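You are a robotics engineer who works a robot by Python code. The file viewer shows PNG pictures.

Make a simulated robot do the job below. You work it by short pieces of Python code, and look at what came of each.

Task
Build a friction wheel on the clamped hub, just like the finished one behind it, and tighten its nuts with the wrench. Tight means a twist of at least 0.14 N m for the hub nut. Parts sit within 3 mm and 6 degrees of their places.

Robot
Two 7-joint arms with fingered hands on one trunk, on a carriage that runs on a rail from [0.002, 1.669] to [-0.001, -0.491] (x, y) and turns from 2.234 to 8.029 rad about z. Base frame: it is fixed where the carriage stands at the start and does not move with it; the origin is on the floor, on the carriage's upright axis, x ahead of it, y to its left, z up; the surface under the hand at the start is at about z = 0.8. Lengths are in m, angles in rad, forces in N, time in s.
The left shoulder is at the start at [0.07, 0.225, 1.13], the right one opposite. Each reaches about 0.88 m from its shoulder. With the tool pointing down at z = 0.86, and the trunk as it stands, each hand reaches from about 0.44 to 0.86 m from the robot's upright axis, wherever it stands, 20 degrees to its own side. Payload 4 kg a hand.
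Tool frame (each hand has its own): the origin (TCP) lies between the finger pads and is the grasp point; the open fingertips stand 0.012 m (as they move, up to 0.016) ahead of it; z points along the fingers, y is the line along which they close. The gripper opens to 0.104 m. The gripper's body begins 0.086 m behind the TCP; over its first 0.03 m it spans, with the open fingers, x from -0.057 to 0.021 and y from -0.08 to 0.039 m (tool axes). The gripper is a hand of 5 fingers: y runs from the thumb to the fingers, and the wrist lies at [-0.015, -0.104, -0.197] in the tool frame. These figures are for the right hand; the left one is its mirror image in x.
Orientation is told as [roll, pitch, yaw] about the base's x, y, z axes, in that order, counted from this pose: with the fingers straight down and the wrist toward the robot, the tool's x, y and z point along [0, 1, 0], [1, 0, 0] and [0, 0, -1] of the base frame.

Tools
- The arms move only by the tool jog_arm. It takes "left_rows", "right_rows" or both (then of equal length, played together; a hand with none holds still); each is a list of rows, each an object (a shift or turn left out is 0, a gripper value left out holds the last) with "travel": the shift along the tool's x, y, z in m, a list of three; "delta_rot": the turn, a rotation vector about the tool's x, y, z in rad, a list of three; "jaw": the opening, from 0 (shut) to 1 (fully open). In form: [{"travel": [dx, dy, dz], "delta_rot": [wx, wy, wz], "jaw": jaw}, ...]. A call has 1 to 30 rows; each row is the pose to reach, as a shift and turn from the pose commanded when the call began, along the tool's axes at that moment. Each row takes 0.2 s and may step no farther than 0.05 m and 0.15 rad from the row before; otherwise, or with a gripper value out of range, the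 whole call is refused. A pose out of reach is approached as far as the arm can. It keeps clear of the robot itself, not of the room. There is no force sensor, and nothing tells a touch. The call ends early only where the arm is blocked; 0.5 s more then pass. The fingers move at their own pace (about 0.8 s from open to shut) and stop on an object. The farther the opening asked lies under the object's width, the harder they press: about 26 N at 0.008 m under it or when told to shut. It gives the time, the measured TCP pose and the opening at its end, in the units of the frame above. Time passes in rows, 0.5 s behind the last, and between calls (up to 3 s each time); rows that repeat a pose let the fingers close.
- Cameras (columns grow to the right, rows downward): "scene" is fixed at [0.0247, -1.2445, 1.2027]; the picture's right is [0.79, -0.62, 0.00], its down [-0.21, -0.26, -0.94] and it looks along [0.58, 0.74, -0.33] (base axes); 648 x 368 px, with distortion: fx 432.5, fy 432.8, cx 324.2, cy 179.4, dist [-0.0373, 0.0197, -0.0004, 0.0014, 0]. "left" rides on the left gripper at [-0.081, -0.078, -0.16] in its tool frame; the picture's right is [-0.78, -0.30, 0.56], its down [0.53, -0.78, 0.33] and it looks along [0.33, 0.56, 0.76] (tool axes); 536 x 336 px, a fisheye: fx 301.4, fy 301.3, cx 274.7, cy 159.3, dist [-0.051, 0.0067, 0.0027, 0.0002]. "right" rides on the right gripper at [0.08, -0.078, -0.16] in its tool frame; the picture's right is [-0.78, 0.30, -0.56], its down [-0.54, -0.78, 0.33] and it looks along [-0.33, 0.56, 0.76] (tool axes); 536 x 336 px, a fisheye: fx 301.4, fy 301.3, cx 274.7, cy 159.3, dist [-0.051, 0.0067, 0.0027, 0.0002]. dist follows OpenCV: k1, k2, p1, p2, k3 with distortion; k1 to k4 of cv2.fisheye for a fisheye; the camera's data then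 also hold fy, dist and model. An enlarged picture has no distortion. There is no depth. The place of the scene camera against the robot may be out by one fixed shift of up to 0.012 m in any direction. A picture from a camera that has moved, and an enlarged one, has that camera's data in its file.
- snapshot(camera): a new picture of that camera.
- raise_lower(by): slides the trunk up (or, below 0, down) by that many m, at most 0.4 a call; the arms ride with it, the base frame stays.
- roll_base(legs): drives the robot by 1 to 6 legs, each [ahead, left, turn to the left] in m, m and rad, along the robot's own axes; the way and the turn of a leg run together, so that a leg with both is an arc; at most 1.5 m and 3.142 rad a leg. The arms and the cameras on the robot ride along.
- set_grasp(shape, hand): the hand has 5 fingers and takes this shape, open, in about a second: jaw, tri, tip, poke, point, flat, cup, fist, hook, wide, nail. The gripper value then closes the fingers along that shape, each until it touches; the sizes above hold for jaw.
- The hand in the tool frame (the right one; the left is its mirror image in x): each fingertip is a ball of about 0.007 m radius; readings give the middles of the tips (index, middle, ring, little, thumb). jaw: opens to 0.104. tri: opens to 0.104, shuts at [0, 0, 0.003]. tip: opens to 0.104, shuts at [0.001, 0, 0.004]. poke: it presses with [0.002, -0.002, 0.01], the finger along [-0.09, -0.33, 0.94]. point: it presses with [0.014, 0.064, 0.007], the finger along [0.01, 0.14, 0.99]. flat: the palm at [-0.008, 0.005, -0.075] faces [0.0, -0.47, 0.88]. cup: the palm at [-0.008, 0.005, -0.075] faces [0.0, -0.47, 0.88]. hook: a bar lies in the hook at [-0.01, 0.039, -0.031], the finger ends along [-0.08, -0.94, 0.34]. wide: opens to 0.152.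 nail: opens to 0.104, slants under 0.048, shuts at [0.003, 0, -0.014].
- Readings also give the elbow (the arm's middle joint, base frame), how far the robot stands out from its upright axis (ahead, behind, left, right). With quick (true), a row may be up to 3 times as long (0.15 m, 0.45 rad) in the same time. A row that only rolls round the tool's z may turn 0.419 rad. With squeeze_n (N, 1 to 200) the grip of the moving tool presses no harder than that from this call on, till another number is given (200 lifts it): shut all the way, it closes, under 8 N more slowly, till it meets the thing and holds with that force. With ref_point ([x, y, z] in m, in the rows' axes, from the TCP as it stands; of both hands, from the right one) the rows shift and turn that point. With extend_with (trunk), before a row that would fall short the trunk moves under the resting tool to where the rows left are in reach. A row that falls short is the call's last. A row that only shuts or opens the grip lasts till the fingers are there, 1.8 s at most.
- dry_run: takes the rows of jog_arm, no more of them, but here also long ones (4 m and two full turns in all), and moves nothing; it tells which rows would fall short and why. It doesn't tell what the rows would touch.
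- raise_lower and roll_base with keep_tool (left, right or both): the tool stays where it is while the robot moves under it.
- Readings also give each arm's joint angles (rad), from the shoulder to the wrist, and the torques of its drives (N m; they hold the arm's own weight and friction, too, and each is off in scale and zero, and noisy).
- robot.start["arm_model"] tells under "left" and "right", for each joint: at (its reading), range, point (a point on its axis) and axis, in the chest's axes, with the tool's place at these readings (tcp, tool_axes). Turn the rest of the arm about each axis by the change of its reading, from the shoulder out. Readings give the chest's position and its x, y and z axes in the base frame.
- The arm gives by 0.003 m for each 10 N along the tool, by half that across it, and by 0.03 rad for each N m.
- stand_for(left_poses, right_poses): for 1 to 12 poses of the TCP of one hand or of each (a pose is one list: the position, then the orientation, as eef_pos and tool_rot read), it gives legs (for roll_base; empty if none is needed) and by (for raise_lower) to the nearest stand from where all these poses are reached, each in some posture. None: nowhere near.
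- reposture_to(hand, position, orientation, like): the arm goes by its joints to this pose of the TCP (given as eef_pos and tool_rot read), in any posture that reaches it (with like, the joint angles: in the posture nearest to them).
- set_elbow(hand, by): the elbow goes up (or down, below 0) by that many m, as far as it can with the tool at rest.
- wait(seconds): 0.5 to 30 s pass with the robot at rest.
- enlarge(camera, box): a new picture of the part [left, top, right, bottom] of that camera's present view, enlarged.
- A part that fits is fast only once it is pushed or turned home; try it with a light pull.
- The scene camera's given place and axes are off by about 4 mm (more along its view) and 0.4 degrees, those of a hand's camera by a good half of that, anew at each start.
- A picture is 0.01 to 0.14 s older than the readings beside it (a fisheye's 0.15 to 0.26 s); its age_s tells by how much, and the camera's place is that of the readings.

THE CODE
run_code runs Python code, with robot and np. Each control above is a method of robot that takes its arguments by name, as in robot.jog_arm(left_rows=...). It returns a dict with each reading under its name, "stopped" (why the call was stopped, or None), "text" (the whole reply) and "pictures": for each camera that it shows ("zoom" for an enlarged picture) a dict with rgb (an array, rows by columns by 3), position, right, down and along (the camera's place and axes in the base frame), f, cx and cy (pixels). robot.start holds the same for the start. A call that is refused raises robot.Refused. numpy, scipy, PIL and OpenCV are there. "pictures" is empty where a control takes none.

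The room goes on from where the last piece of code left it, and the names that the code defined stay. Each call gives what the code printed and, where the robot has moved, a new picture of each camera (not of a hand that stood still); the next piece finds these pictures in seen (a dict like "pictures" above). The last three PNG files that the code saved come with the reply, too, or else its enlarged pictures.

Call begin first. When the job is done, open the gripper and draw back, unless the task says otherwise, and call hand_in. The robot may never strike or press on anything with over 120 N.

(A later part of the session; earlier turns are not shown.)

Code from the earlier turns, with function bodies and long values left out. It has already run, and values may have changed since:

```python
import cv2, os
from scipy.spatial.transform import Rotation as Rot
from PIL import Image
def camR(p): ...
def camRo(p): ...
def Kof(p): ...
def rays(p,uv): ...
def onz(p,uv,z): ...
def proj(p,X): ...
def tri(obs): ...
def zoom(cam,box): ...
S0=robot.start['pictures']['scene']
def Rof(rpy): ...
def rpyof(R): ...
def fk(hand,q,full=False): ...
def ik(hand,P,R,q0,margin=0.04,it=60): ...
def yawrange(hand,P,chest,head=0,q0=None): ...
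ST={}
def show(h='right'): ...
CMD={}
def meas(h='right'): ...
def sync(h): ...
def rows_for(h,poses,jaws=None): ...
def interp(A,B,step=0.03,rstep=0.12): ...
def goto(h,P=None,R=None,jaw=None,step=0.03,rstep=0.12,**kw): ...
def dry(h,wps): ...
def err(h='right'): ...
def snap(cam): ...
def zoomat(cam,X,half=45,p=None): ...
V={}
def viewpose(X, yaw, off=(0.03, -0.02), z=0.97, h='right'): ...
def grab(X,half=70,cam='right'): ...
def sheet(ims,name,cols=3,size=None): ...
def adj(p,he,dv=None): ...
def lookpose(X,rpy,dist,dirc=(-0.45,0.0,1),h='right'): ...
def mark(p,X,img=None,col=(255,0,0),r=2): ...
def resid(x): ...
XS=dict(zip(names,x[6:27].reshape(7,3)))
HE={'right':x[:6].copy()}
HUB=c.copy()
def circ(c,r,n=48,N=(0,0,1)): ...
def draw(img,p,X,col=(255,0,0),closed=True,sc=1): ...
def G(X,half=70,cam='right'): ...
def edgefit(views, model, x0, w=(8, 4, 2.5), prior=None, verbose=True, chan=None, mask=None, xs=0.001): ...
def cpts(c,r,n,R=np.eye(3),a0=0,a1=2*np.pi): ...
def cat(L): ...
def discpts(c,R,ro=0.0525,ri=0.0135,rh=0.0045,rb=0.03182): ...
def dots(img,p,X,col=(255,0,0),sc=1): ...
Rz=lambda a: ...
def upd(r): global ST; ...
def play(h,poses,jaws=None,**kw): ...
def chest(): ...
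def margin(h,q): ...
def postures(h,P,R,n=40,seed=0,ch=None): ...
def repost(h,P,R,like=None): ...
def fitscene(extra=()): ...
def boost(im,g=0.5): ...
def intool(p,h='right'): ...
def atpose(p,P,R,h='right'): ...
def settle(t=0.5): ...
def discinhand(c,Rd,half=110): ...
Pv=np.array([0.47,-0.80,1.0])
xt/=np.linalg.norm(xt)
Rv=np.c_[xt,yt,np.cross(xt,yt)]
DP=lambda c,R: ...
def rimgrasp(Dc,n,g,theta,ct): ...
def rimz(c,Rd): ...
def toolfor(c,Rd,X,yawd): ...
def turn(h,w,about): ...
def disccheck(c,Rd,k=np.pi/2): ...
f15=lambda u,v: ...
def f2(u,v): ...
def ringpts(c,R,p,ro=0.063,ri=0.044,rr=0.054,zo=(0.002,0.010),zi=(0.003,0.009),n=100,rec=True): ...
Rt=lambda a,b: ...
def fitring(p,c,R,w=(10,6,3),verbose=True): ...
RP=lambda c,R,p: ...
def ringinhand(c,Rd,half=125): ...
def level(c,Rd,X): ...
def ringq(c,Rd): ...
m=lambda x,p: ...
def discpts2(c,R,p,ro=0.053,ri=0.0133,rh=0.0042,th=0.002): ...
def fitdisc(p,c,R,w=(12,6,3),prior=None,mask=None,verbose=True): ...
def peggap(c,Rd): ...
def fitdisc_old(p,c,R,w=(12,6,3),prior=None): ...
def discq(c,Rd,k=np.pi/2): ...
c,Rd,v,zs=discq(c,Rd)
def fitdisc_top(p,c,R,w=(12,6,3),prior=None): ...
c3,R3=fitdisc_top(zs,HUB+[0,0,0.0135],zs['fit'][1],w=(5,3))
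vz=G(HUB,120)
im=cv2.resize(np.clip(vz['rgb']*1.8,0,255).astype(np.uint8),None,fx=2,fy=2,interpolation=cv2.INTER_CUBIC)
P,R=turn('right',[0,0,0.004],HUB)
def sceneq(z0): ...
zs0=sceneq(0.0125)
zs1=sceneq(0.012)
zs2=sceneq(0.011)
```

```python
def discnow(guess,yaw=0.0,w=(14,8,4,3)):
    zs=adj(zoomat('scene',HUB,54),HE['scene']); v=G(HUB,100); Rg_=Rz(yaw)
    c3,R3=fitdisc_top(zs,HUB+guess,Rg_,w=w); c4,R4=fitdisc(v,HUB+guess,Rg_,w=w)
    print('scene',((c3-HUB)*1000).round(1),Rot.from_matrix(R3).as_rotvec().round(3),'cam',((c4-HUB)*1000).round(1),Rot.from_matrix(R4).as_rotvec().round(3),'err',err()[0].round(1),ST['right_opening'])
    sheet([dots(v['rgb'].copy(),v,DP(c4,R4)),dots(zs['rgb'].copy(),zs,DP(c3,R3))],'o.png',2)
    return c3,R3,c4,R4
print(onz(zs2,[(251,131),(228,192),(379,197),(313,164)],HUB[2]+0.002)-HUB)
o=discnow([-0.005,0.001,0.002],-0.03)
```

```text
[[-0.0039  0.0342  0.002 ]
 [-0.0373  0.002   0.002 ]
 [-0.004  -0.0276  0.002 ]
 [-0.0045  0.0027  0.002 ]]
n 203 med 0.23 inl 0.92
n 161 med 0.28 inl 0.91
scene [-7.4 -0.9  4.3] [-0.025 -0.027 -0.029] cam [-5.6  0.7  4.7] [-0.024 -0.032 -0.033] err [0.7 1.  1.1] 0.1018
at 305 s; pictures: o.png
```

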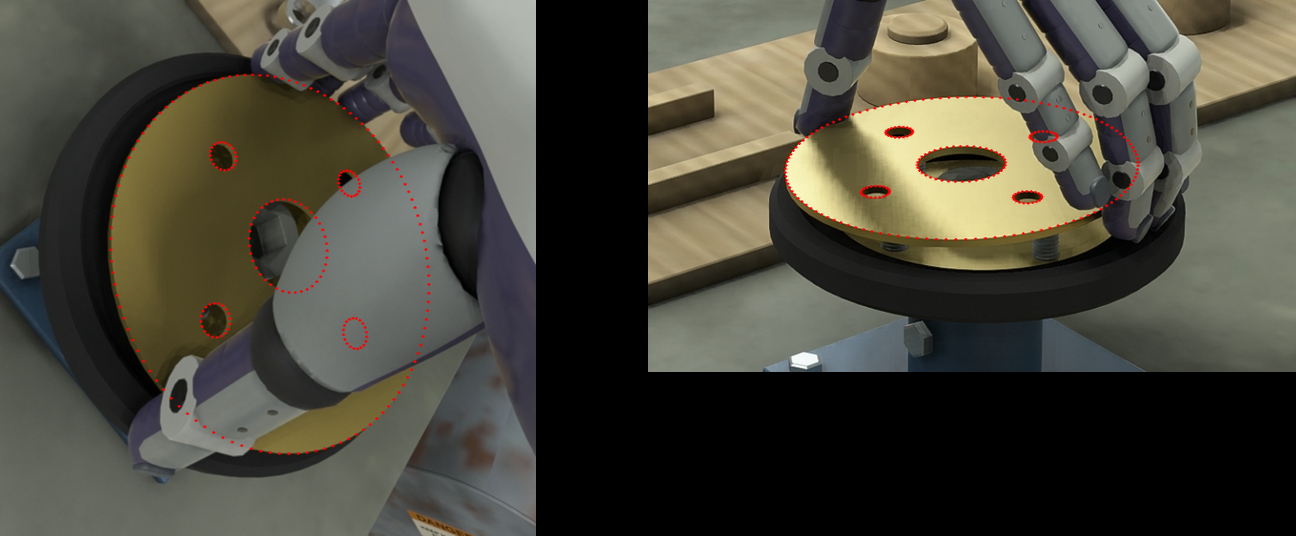

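```python
goto('right',CMD['right'][0]+[0,0,0.002]); 
P,R=turn('right',[0,0,0.02],HUB+[-0.0058,0.001,0]); goto('right',P+[0.004,-0.0007,0],R,step=0.001,jaw=0.58,squeeze_n=2); settle()
o=discnow([-0.002,0.0,0.003],-0.01)
```

```text
n 213 med 0.24 inl 0.92
n 161 med 0.27 inl 0.86
scene [-5.1 -2.1  4.8] [-0.034 -0.035  0.004] cam [-3.6  0.4  4.4] [-0.032 -0.036  0.   ] err [0.2 1.1 0.7] 0.1008
at 308 s; pictures: scene, right, o.png
```

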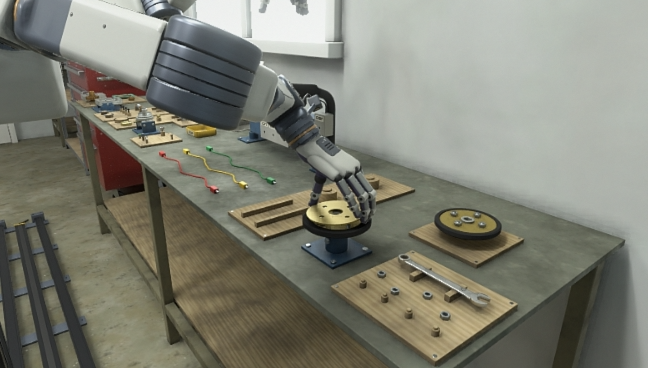

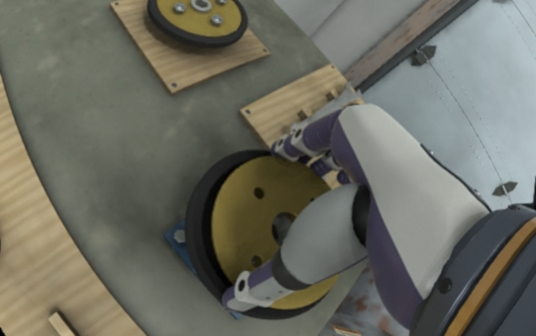

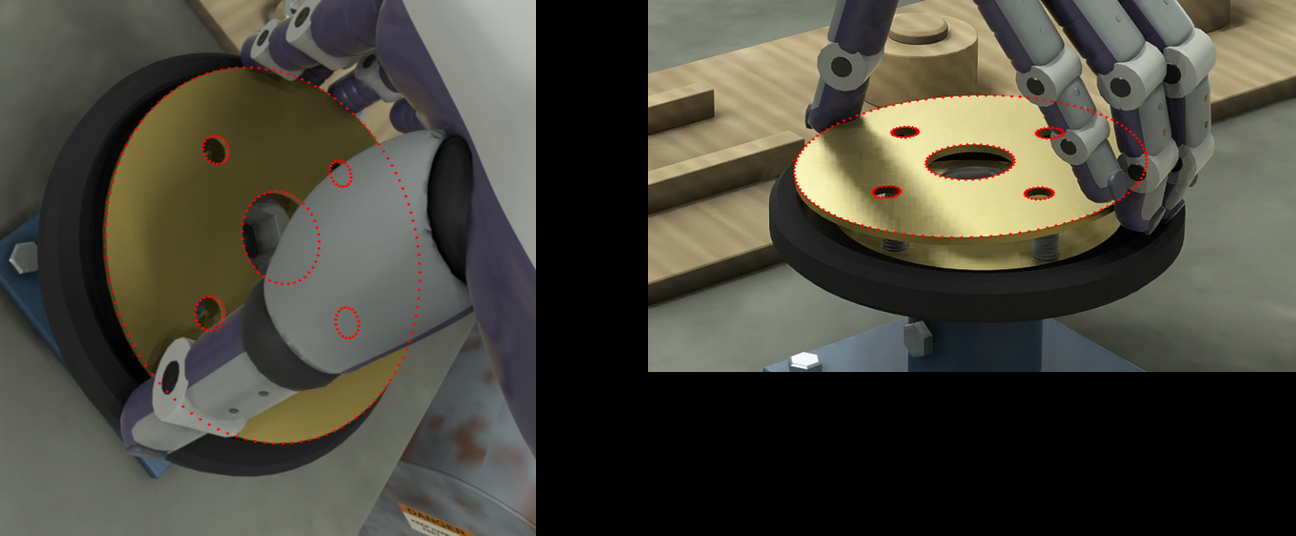

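```python
P,R=turn('right',[0,0,-0.006],HUB+[-0.0036,0.0,0]); goto('right',P+[0.0022,-0.0001,0],R,step=0.0008); settle()
o=discnow([-0.0018,0.0,0.003],0.0)
```

```text
n 214 med 0.23 inl 0.92
n 155 med 0.27 inl 0.92
scene [-3.8 -2.3  4.7] [-0.037 -0.037  0.022] cam [-2.1 -1.9  4.1] [-0.033 -0.038  0.018] err [-0.6  0.6  0.3] 0.1009
at 309 s; pictures: scene, o.png
```

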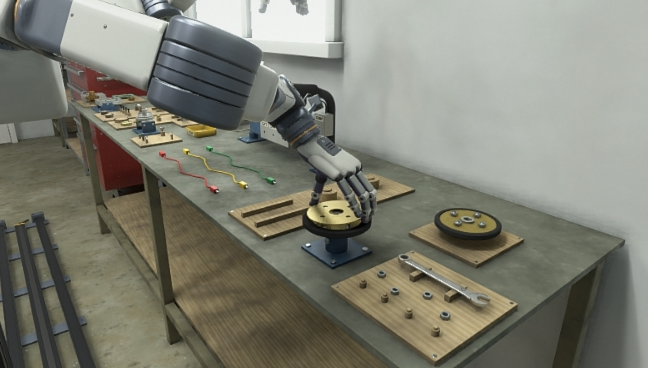

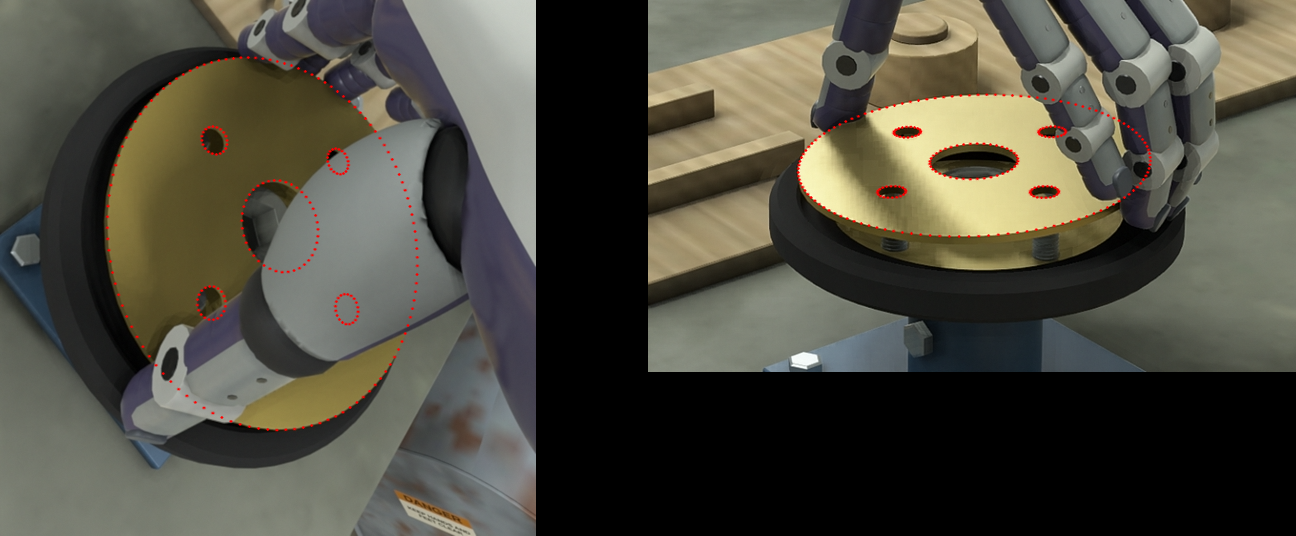

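```python
goto('right',CMD['right'][0]+[0,0,-0.001]); goto('right',jaw=0.72); goto('right',jaw=0.82); 
goto('right',CMD['right'][0]+[0,0,0.03],step=0.008)
Rg=Rof([0,0,-0.2]); goto('right',HUB+[0,0,0.035]+Rg@np.array([0.005,0,0]),Rg); settle(1)
o=discnow([-0.002,0.0,0.002],0.02)
```

```text
n 240 med 0.23 inl 1.0
n 214 med 0.26 inl 0.86
scene [-4.1 -2.8  3.7] [0.001 0.    0.021] cam [-3.1 -0.8  3.2] [ 0.009 -0.002  0.023] err [-0.3 -0.5  0.5] 0.1199
at 321 s; pictures: scene, right, o.png
```

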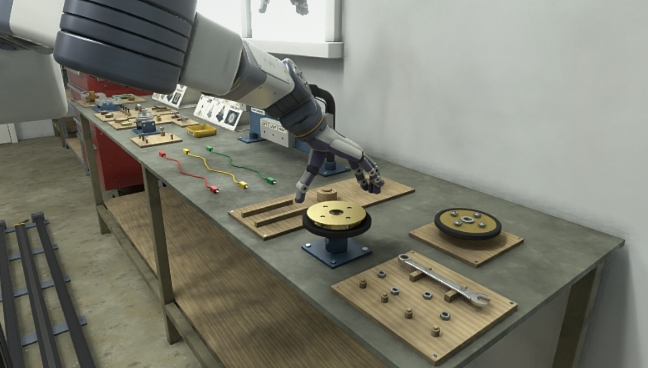

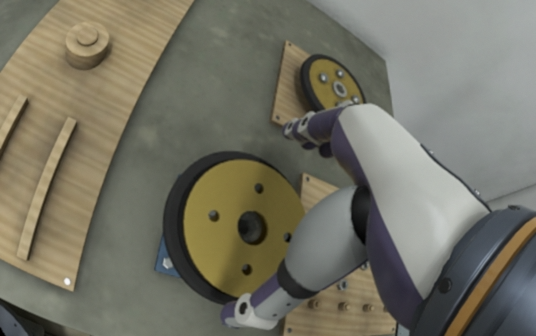

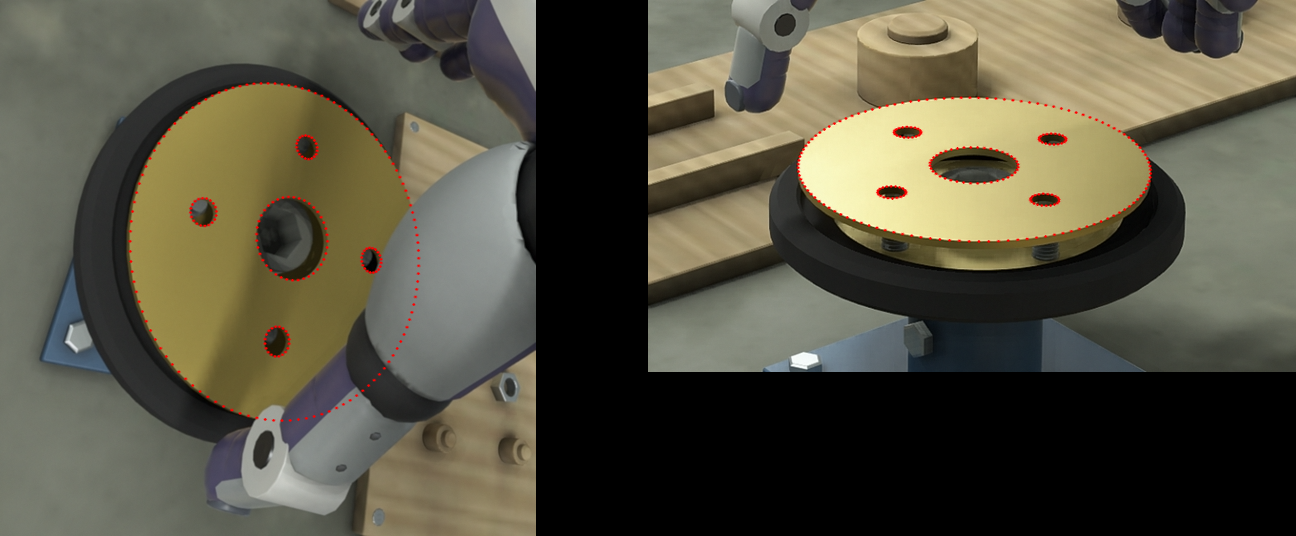

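```python
Dn=HUB+[-0.0028,-0.0007,0]
Pg=Dn+Rg@np.array([0.005,0.001,0]); Pg[2]=0.8825
goto('right',Pg,Rg,step=0.006); goto('right',jaw=0.77); goto('right',jaw=0.62,squeeze_n=2); settle(1.5); print(ST['right_fingertips'])
o=discnow([-0.003,0.0,0.002],0.02)
```

```text
[[0.0063, 0.0583, 0.0027], [-0.0114, 0.0598, 0.0031], [-0.0284, 0.0537, -0.0005], [-0.0428, 0.0536, -0.0167], [0.0003, -0.0603, 0.0009]]
n 221 med 0.24 inl 0.96
n 174 med 0.31 inl 0.87
scene [-5.  -2.8  3.6] [ 0.001 -0.     0.023] cam [-4.2 -0.9  3.1] [ 0.005 -0.003  0.024] err [ 0.1 -0.8  0.5] 0.1082
at 325 s; pictures: scene, right, o.png
```

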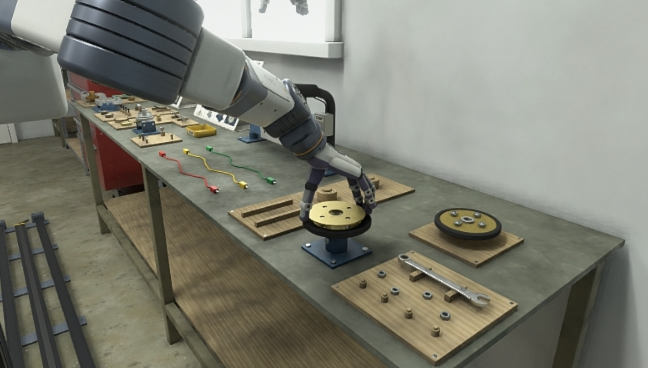

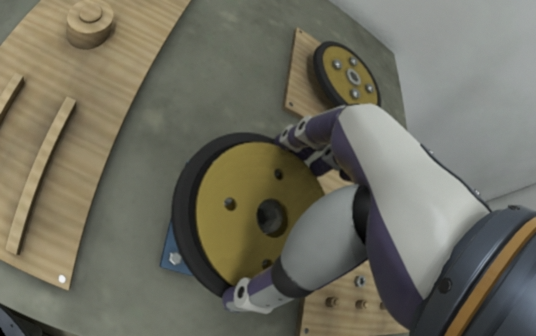

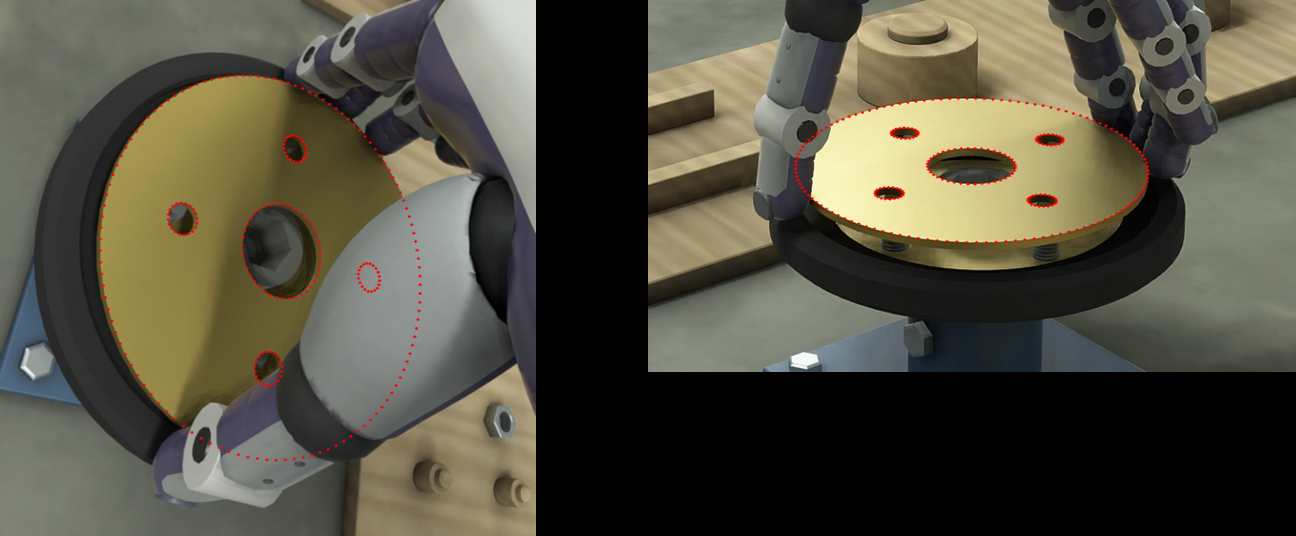

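```python
P,R=turn('right',[0,0,-0.022],HUB+[-0.0036,-0.0007,0]); goto('right',P+[0.0025,0.0005,0],R,step=0.0008); settle()
o=discnow([-0.002,0.0,0.002],0.0)
```

```text
n 220 med 0.24 inl 0.97
n 169 med 0.36 inl 0.86
scene [-2.7 -1.7  3.6] [0.001 0.    0.009] cam [-1.5  0.   2.5] [ 0.003 -0.001  0.01 ] err [ 0.3 -0.7 -1.5] 0.107
at 327 s; pictures: scene, right, o.png
```

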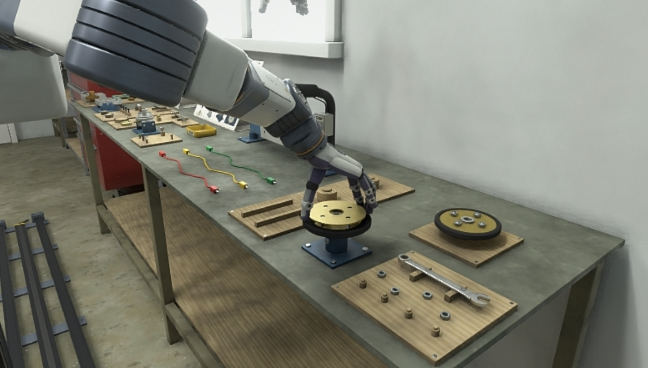

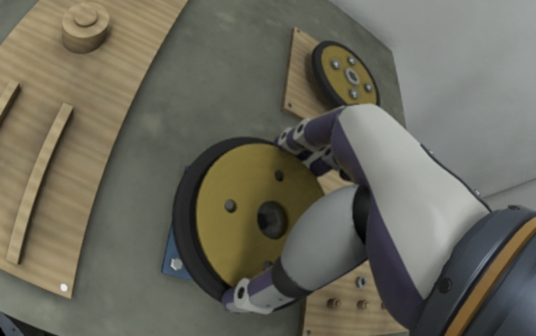

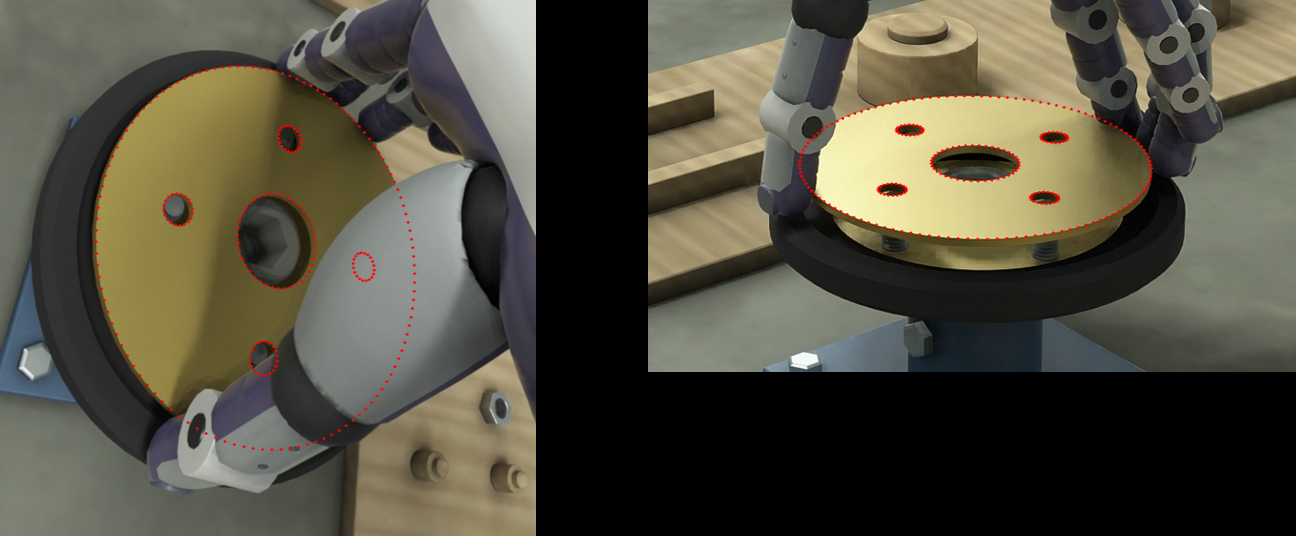

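```python
P,R=turn('right',[0,0,-0.01],HUB); goto('right',P+[0.0012,-0.0003,0],R,step=0.0006); settle()
o=discnow([-0.001,0.0,0.001],0.0)
```

```text
n 105 med 0.96 inl 0.51
n 128 med 0.48 inl 0.67
scene [-5.7 -4.1  3.5] [-0.002 -0.    -0.002] cam [-0.2 -0.6 -4.4] [-0.078 -0.038  0.001] err [ 1.1  0.1 -0.2] 0.0961
at 328 s; pictures: scene, right, o.png
```

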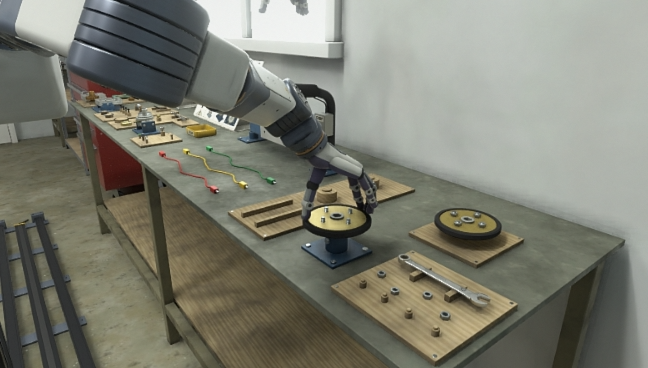

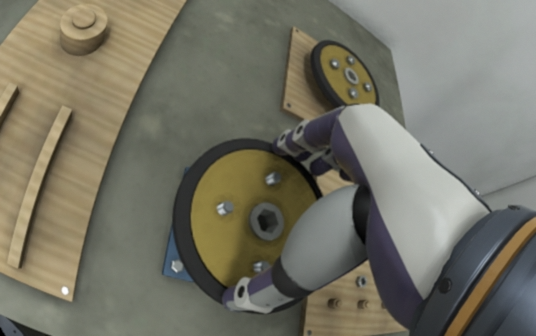

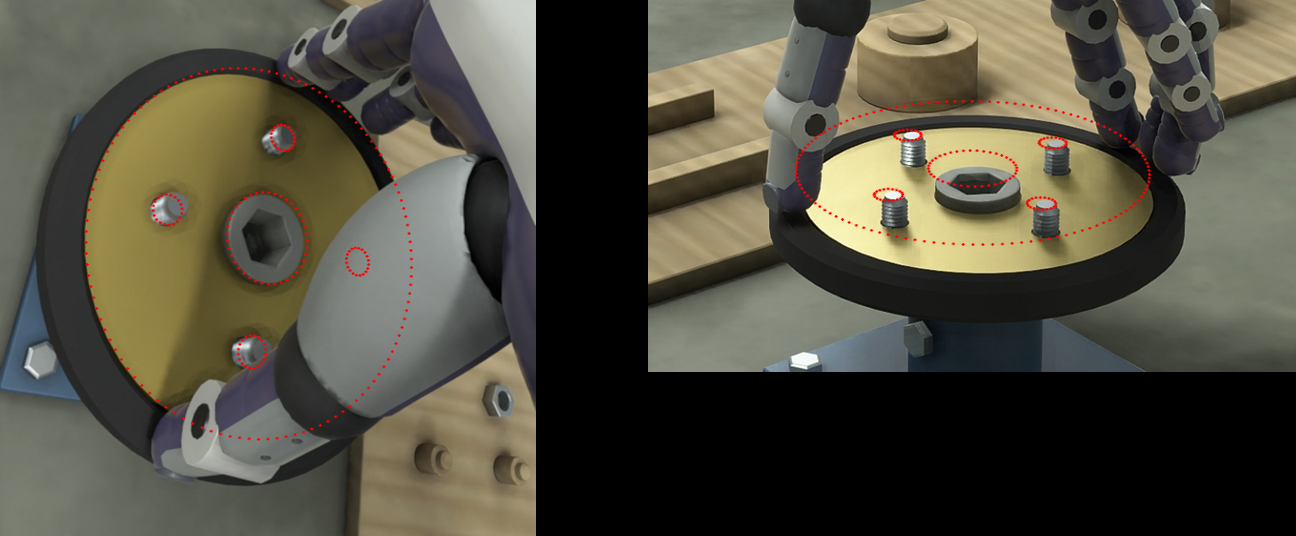

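```python
goto('right',CMD['right'][0]+[0,0,0.07],step=0.012)
r=upd(robot.set_grasp(shape='nail',hand='right')); print(r['right_opening'],r['right_fingertips'])
P,R=viewpose(HUB,0,(0.14,0.02),0.94); goto('right',P,R); settle(1)
vh=G(HUB-[0,0,0.01],85); zs=adj(zoomat('scene',HUB,54),HE['scene'])
c3,R3=fitdisc_top(zs,HUB+[0,0,-0.008],np.eye(3),w=(5,3)); c4,R4=fitdisc(vh,HUB+[0,0,-0.008],np.eye(3),w=(6,3))
print((c3-HUB)*1000,Rot.from_matrix(R3).as_rotvec(),(c4-HUB)*1000,Rot.from_matrix(R4).as_rotvec())
NB=np.array([0.50,-0.885,0.81]); VN=[]
wps=[viewpose(NB,0,(0.10,0.0),0.93),viewpose(NB,0.9,(0.11,0.0),0.93),viewpose(NB,-0.7,(0.11,0.0),0.93)]
print(dry('right',wps))
for P,R in wps:
    goto('right',P,R); settle(1); VN.append(G(NB,130))
sheet([cv2.resize(i,None,fx=1.4,fy=1.4,interpolation=cv2.INTER_CUBIC) for i in [v['rgb'] for v in VN]+[vh['rgb']]],'o.png',2)
```

```text
0.0998 [[0.0009, 0.0545, 0.0044], [-0.009, -0.003, -0.0424], [-0.0255, -0.007, -0.051], [-0.037, -0.0094, -0.0556], [0.0004, -0.0584, 0.0019]]
n 213 med 0.23 inl 0.85
n 224 med 0.29 inl 0.9
[-1.4742 -1.6779 -7.6404] [-0.0006  0.0016 -0.0053] [-1.8182  0.4766 -7.4892] [-0.0067  0.0157 -0.0015]
right hand would fall short: row 2 (row 2: the arm is stretched; short by 0.014 m and 0.175 rad; another posture of the arm reaches the last pose; with extend_with the robot looks for a place from which the rows are in reach)
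right fingertips at the last pose, as now bent (base frame): [[0.466, -0.959, 0.926], [0.415, -0.929, 0.977], [0.403, -0.939, 0.985], [0.395, -0.947, 0.992], [0.379, -0.887, 0.928]]
NOTE: {'right hand out of reach, approached as far as the arm can': 'row 7 (row 7: the arm is stretched; short by 0.005 m and 0.052 rad)'}
Traceback (most recent call last):
  File "code72", line 12, in <module>
    goto('right',P,R); settle(1); VN.append(G(NB,130))
    ~~~~^^^^^^^^^^^^^
  File "code7", line 35, in goto
    return play(h,ps,[jaw]*len(ps),**kw)
  File "code17", line 19, in play
    sync(h); raise RuntimeError('move fell short')
             ^^^^^^^^^^^^^^^^^^^^^^^^^^^^^^^^^^^^^
RuntimeError: move fell short
at 339 s; pictures: scene, right, 815_zoom.png, 817_zoom.png, 822_zoom.png
```

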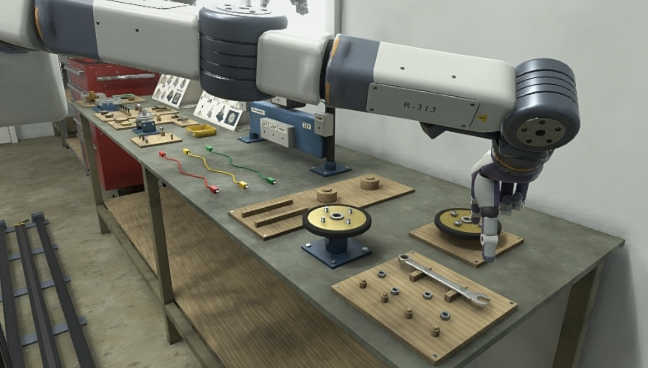

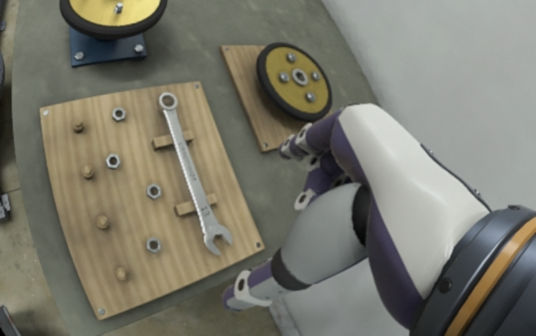

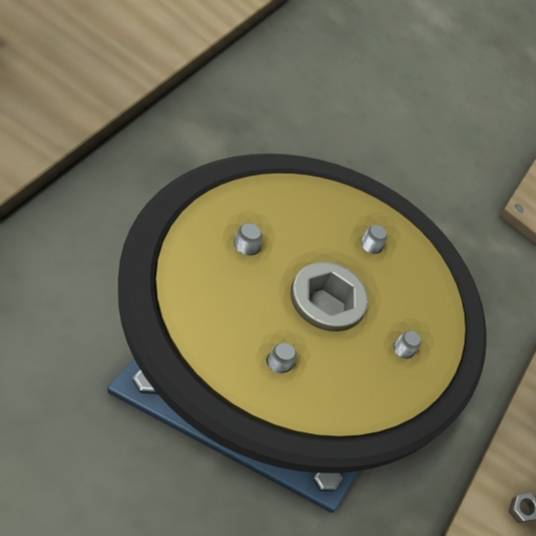

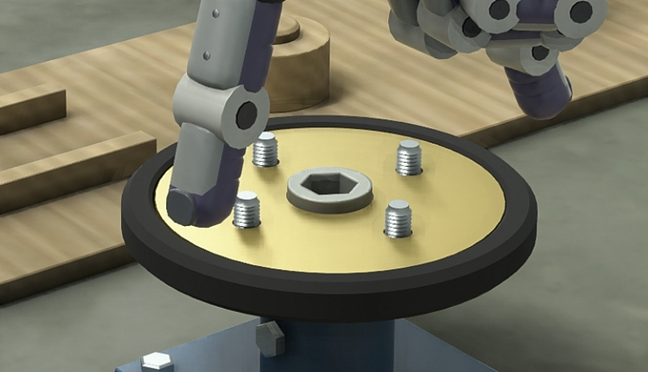

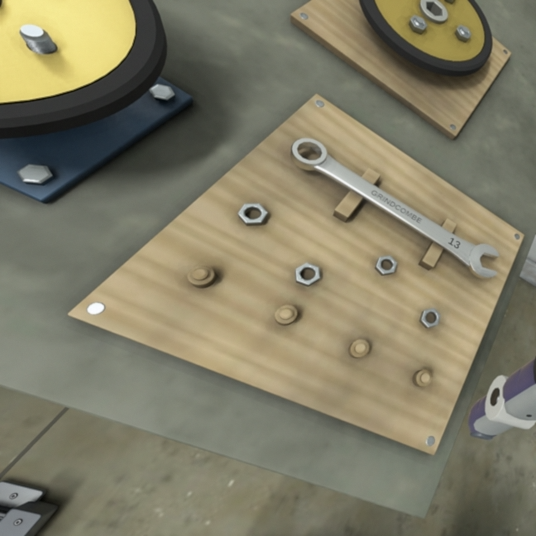

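```python
settle(1); VN.append(G(NB,110))
goto('right',[0.47,-0.85,0.98],[0,0,0.2]); goto('right',Pv,Rv); settle()
ims=[]
for j in (0.4,0.22,0.12):
    goto('right',jaw=j,squeeze_n=5); settle(); print(j,ST['right_opening'],ST['right_fingertips'])
    z=adj(zoomat('scene',Pv-Rv[:,2]*0.02,54),HE['scene']); P,R=meas()
    im=z['rgb'].copy(); dots(im,z,[P])
    for t in [ST['right_fingertips'][i] for i in (0,4)]: draw(im,z,circ(P+R@t,0.007,24,xt))
    ims.append(im); ims.append(G(P-R[:,2]*0.005,45)['rgb'][82:454])
sheet(ims,'o.png',2); Image.fromarray(cv2.resize(VN[1]['rgb'],None,fx=2,fy=2,interpolation=cv2.INTER_CUBIC)).save('o1.png')
```

```text
0.4 0.041 [[0.0009, 0.0281, -0.0138], [-0.0088, -0.0042, -0.0465], [-0.0252, -0.0071, -0.055], [-0.0358, -0.0083, -0.0607], [0.0013, -0.029, -0.0147]]
0.22 0.0238 [[0.0033, 0.0181, -0.0137], [-0.0088, -0.0042, -0.0465], [-0.0255, -0.0072, -0.0551], [-0.0362, -0.0083, -0.0621], [0.002, -0.0196, -0.0151]]
0.12 0.0133 [[0.0027, 0.0146, -0.0138], [-0.0088, -0.0042, -0.0465], [-0.0255, -0.0072, -0.0551], [-0.0361, -0.0082, -0.061], [0.0026, -0.014, -0.0148]]
at 352 s; pictures: scene, right, o.png, o1.png
```

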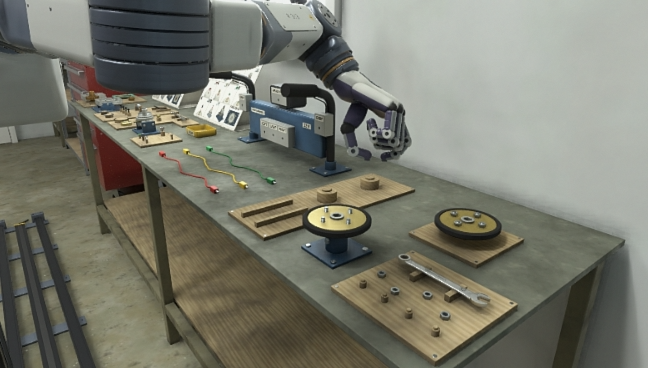

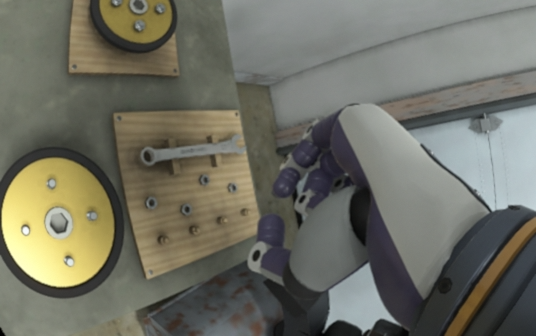

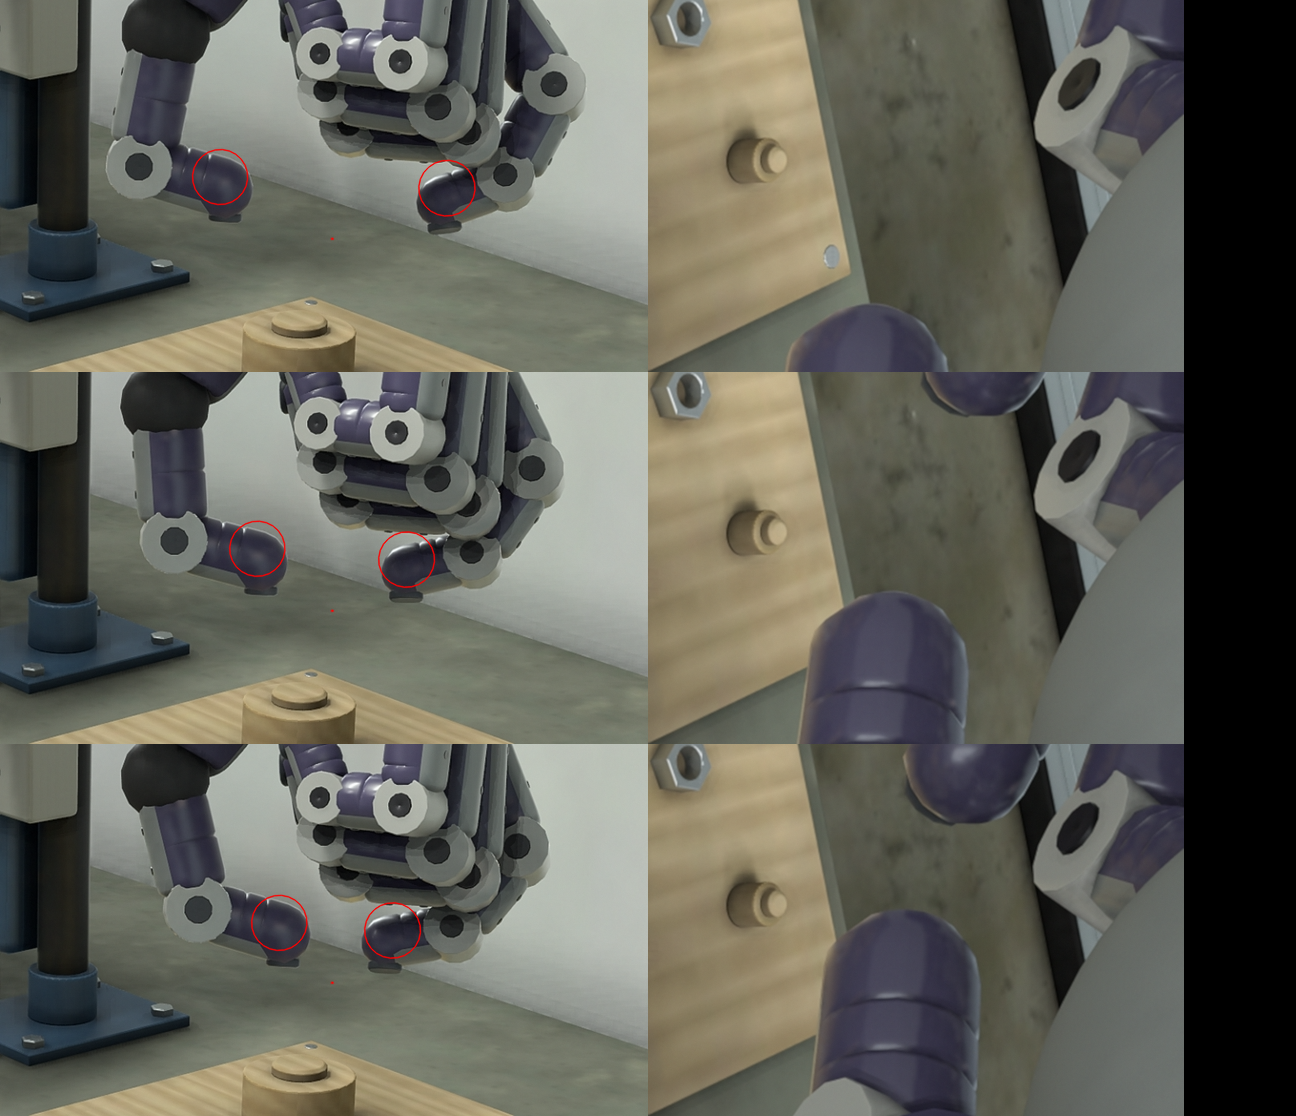

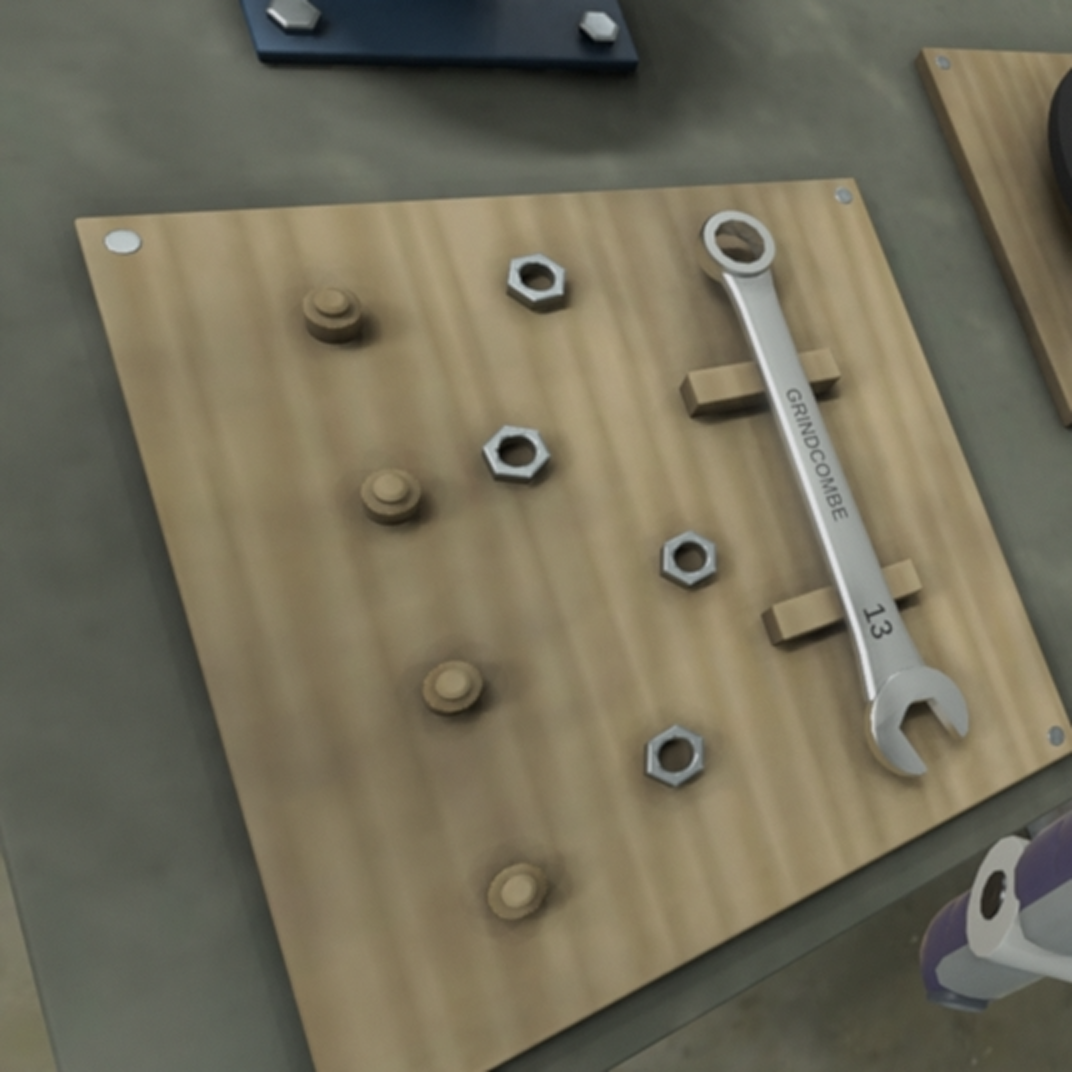

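```python
zN=adj(zoom('scene',[355,255,465,318]),HE['scene']); zN0=adj(V['r0n'],HE['right'])
NUT0=[]
for a_,b_,c_ in [((254,212),(537,277),(165,205)),((308,272),(517,452),(234,285)),((386,264),(689,557),(321,267)),((430,317),(675,755),(383,343))]:
    X,e=tri([(VN[0],a_),(VN[1],(np.array(b_)+0.5)/2-0.5),(zN0,c_)]); print(X,e); NUT0.append(X)
def segs(A,B,n):
    t=np.linspace(0.15,0.85,n)[:,None]; P=A+(B-A)*t; return P,P+(B-A)*0.02
def hexcorn(c,R,af=0.013):
    a=np.arange(6)*np.pi/3+np.pi/6; r=af/np.sqrt(3); return np.array(c)+r*np.c_[np.cos(a),np.sin(a),0*a]@R.T
def nutpts(c,R,p,h=0.0065,rh=0.0037,hole=True,n=6):
    # c: centre of the top face; R x-axis is a flat's normal
    C=hexcorn(c,R); N=R[:,2]; L=[]
    for i in range(6):
        A,B=C[i],C[(i+1)%6]; m_=(A+B)/2; face=(p['position']-m_)@(m_-c)>0
        L.append(segs(A,B,n))
        L.append(segs(A-h*N,B-h*N,n) if face else segs(A,B,n))
    if hole: L.append(cpts(c,rh,24,R))
    return cat(L)
NUT=[]
for X in NUT0:
    best=None
    for a0 in np.radians([0,15,30,45]):
        m=lambda x,p:nutpts(x[:3],Rz(x[3]),p)
        x=edgefit([VN[1]],m,np.r_[onz(VN[1],proj(VN[1],X),0.815),a0],w=(4,3,2),verbose=False,prior=lambda x:np.r_[(x[2]-0.815)/0.0003],xs=[1e-3,1e-3,1e-3,0.1])
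        NUT.append(x); print(x[:3],np.degrees(x[3])%60)
    print()
ims=[]
for i in range(4):
    x=NUT[4*i+1]; u,v_=proj(VN[1],x[:3])[0].astype(int); im=cv2.resize(VN[1]['rgb'],None,fx=6,fy=6,interpolation=cv2.INTER_CUBIC); dots(im,VN[1],nutpts(x[:3],Rz(x[3]),VN[1])[0],sc=6); ims.append(im[(v_-28)*6:(v_+28)*6,(u-28)*6:(u+28)*6])
sheet(ims,'o.png',4)
```

```text
[ 0.4858 -0.8125  0.8061] [0.002, 0.0026, 0.0025]
[ 0.4673 -0.861   0.8072] [0.0016, 0.0025, 0.0026]
[ 0.4987 -0.9002  0.8068] [0.0018, 0.0024, 0.0029]
[ 0.479  -0.9484  0.8082] [0.0017, 0.0023, 0.0032]
[ 0.4828 -0.8183  0.815 ] 42.048269348990985
[ 0.4827 -0.8182  0.815 ] 36.277060913717236
[ 0.4828 -0.8183  0.815 ] 39.630771532789275
[ 0.4827 -0.8182  0.815 ] 35.74014466391035

[ 0.4659 -0.8645  0.815 ] 52.903977383943406
[ 0.4659 -0.8643  0.815 ] 2.1153212007350137
[ 0.466  -0.8642  0.815 ] 11.734675052994648
[ 0.4656 -0.8648  0.815 ] 43.357080589893066

[ 0.494  -0.9013  0.815 ] 42.397768018650254
[ 0.4939 -0.9013  0.815 ] 41.592775374606006
[ 0.4943 -0.9012  0.815 ] 18.94942422333774
[ 0.4941 -0.9013  0.815 ] 36.00669161829395

[ 0.4749 -0.9484  0.815 ] 41.736317771284625
[ 0.4759 -0.9483  0.815 ] 41.73752425753015
[ 0.4748 -0.9484  0.815 ] 40.501176297298294
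[ 0.4757 -0.9483  0.815 ] 38.61187827409337
at 352 s; pictures: o.png
```

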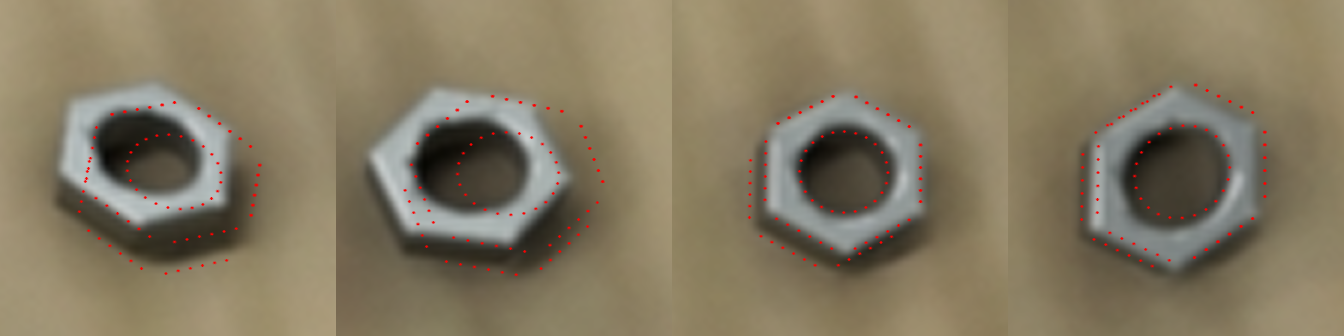

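```python
def rect(p,O,R=np.eye(3),half=0.015,res=0.0001):
    # image up = R[:,0], image left = R[:,1]
    n=int(round(2*half/res))+1; s=np.linspace(half,-half,n); A,B=np.meshgrid(s,s,indexing='ij')
    X=np.array(O)+A.reshape(-1,1)*R[:,0]+B.reshape(-1,1)*R[:,1]
    uv=proj(p,X).reshape(n,n,2).astype(np.float32)
    return cv2.remap(p['rgb'],uv[...,0],uv[...,1],cv2.INTER_CUBIC)
def hexmask(ang,af,res,n):
    s=(n//2-np.arange(n))*res; A,B=np.meshgrid(s,s,indexing='ij')
    d=np.max([A*np.cos(ang+k*np.pi/3)+B*np.sin(ang+k*np.pi/3) for k in range(6)],0)
    return d-af/2,np.hypot(A,B)
def findnut(p,O,R=np.eye(3),half=0.015,res=0.0001,rh=0.0041,feat='grey'):
    im=rect(p,O,R,half,res).astype(np.float32)
    f=im[...,2] if feat=='grey' else im[...,2]-0.5*im[...,0]
    best=[]
    for ang in np.radians(np.arange(0,60,1.0)):
        d,r=hexmask(ang,0.0128,res,191); T=np.clip(0.5-d/0.0004,0,1)*np.clip(0.5+(r-rh)/0.0004,0,1); M=((d<0.0015)&(r>rh-0.0015)).astype(np.float32)
        T=(T-T[M>0].mean())*M
        s=cv2.matchTemplate(f,T.astype(np.float32),cv2.TM_CCORR); i,j=np.unravel_index(s.argmax(),s.shape); best.append((s.max(),ang,i,j))
    sc,ang,i,j=max(best); n=f.shape[0]
    a_=half-(i+95)*res; b_=half-(j+95)*res; X=np.array(O)+a_*R[:,0]+b_*R[:,1]
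    vis=im.astype(np.uint8).copy(); C=hexcorn(np.zeros(3),Rz(ang)); pts=np.c_[j+95-C[:,1]/res,i+95-C[:,0]/res]
    cv2.polylines(vis,[np.round(pts*16).astype(np.int32)],True,(255,0,0),1,cv2.LINE_AA,4); cv2.circle(vis,(int(j+95),int(i+95)),int(rh/res),(255,0,0),1,cv2.LINE_AA)
    return X,ang,vis
ims=[];NUT=[]
for X in [(0.4828,-0.817),(0.465,-0.863),(0.494,-0.901),(0.475,-0.948)]:
    o=[findnut(p,[X[0],X[1],0.815]) for p in (VN[0],VN[1])]
    print([(a[0].round(4).tolist(),round(np.degrees(a[1]))) for a in o],tri([(p,proj(p,a[0])[0]) for p,a in zip(VN,o)]))
    ims+=[a[2] for a in o]; NUT.append(o)
sheet(ims,'o.png',4)
print(VN[0]['position'],VN[1]['position'])
```

```text
[([0.4825, -0.8163, 0.815], 39), ([0.481, -0.8162, 0.815], 39)] (array([ 0.481 , -0.8172,  0.8176]), [0.0007, 0.0007])
[([0.4648, -0.8633, 0.815], 7), ([0.4633, -0.8631, 0.815], 8)] (array([ 0.4635, -0.8637,  0.8176]), [0.0007, 0.0007])
[([0.4955, -0.9016, 0.815], 42), ([0.4941, -0.9013, 0.815], 42)] (array([ 0.4939, -0.9016,  0.8177]), [0.0006, 0.0006])
[([0.4766, -0.9488, 0.815], 42), ([0.4752, -0.9484, 0.815], 41)] (array([ 0.4752, -0.9483,  0.8179]), [0.0006, 0.0006])
[ 0.3988 -0.8858  1.0878] [ 0.4156 -0.9499  1.088 ]
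at 352 s; pictures: o.png
```

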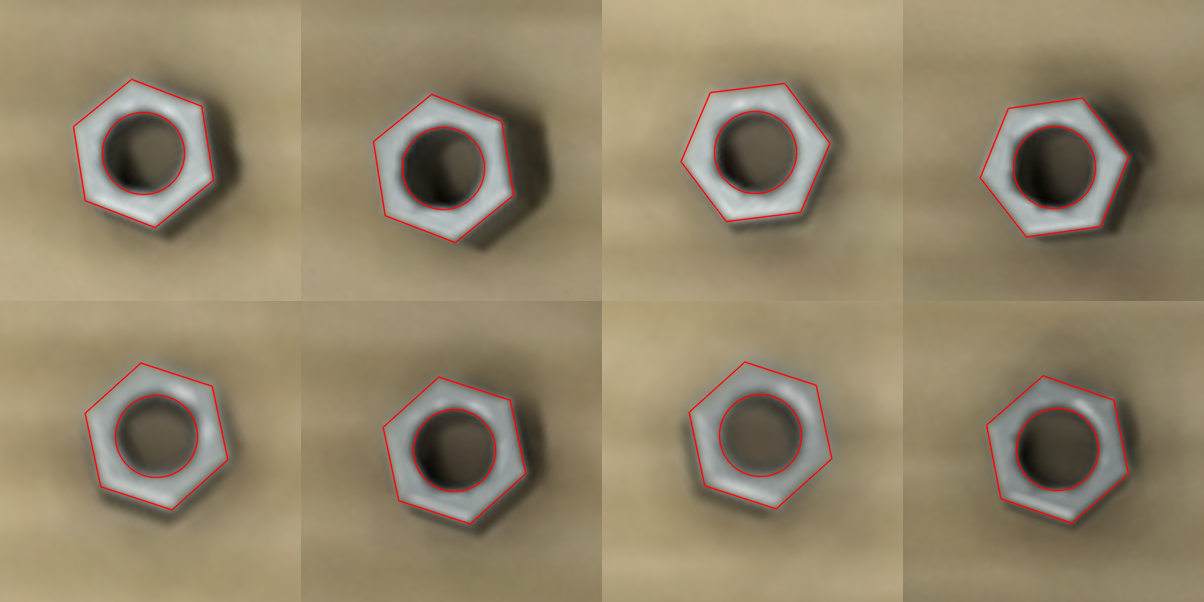

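```python
NUTS=[(np.array([0.4818,-0.8162,0.815]),-21),(np.array([0.464,-0.8632,0.815]),67.5),(np.array([0.4948,-0.9015,0.815]),42),(np.array([0.476,-0.9486,0.815]),-18)]
print('pegs',onz(VN[1],np.array([(330,297),(390,483),(452,683),(518,893)])/2,0.8215))
print('blocks',onz(VN[1],np.array([(690,372),(700,400),(828,348),(773,612),(783,637),(908,560)])/2,0.8185))
PIN=np.array([0.0028,-0.0003,0])   # pinch middle in the tool frame
def overnut(X,yaw,z):
    R=Rof([0,0,yaw]); P=np.array(X)-R@PIN; P[2]=z; return P,R
X,ya=NUTS[0]; ya=np.radians(ya)
P,R=overnut(X,ya,0.93); goto('right',P,R,jaw=0.22); P,R=overnut(X,ya,0.826); goto('right',P,R,step=0.015); settle(1); show(); print(err(),ST['right_fingertips'])
def nutlook(X,half=45):
    v=G(X,half); X2,ang,vis=findnut(v,X); P,R=meas(); tips=np.array(ST['right_fingertips'])[[0,4]]
    vt=intool(v); d=rays(vt,proj(v,X2))[0]; zt=(R.T@(X2-P))[2]; ct=vt['position']+d*(zt-vt['position'][2])/d[2]
    print('nut',X2,round(np.degrees(ang)),'in tool',(ct*1000).round(1),'tips mid',(tips.mean(0)*1000).round(1))
    return v,X2,ang,vis,ct
v,X2,ang,vis,ct=nutlook(X); zs=adj(zoomat('scene',X+[0,0,0.01],54),HE['scene'])
print('tri with scene', proj(zs,X2))
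sheet([v['rgb'],vis,zs['rgb']],'o.png',3)
```

```text
pegs [[ 0.4358 -0.8195  0.8215]
 [ 0.436  -0.8669  0.8215]
 [ 0.4358 -0.9152  0.8215]
 [ 0.4357 -0.9634  0.8215]]
blocks [[ 0.5098 -0.8516  0.8185]
 [ 0.5097 -0.8602  0.8185]
 [ 0.5519 -0.8514  0.8185]
 [ 0.5088 -0.9231  0.8185]
 [ 0.509  -0.9304  0.8185]
 [ 0.5516 -0.9215  0.8185]]
right pos [0.482, -0.8221, 0.825] rot [-0.008, 0.001, -0.365] open 0.0225 q [0.771, 1.464, -1.325, 1.702, 0.719, -0.613, 1.117] t 356.9
(array([ 0.9234, -3.1785, -1.    ]), array([-0.0071,  0.0038,  0.0015])) [[0.0015, 0.0187, -0.0142], [-0.0088, -0.0042, -0.0465], [-0.0255, -0.0072, -0.0551], [-0.0361, -0.0082, -0.061], [0.0036, -0.0189, -0.0158]]
nut [ 0.4823 -0.8153  0.815 ] 39 in tool [ 8.2 -2.8 10. ] tips mid [  2.6  -0.1 -15. ]
tri with scene [[322.0468 197.2393]]
at 357 s; pictures: scene, right, o.png
```

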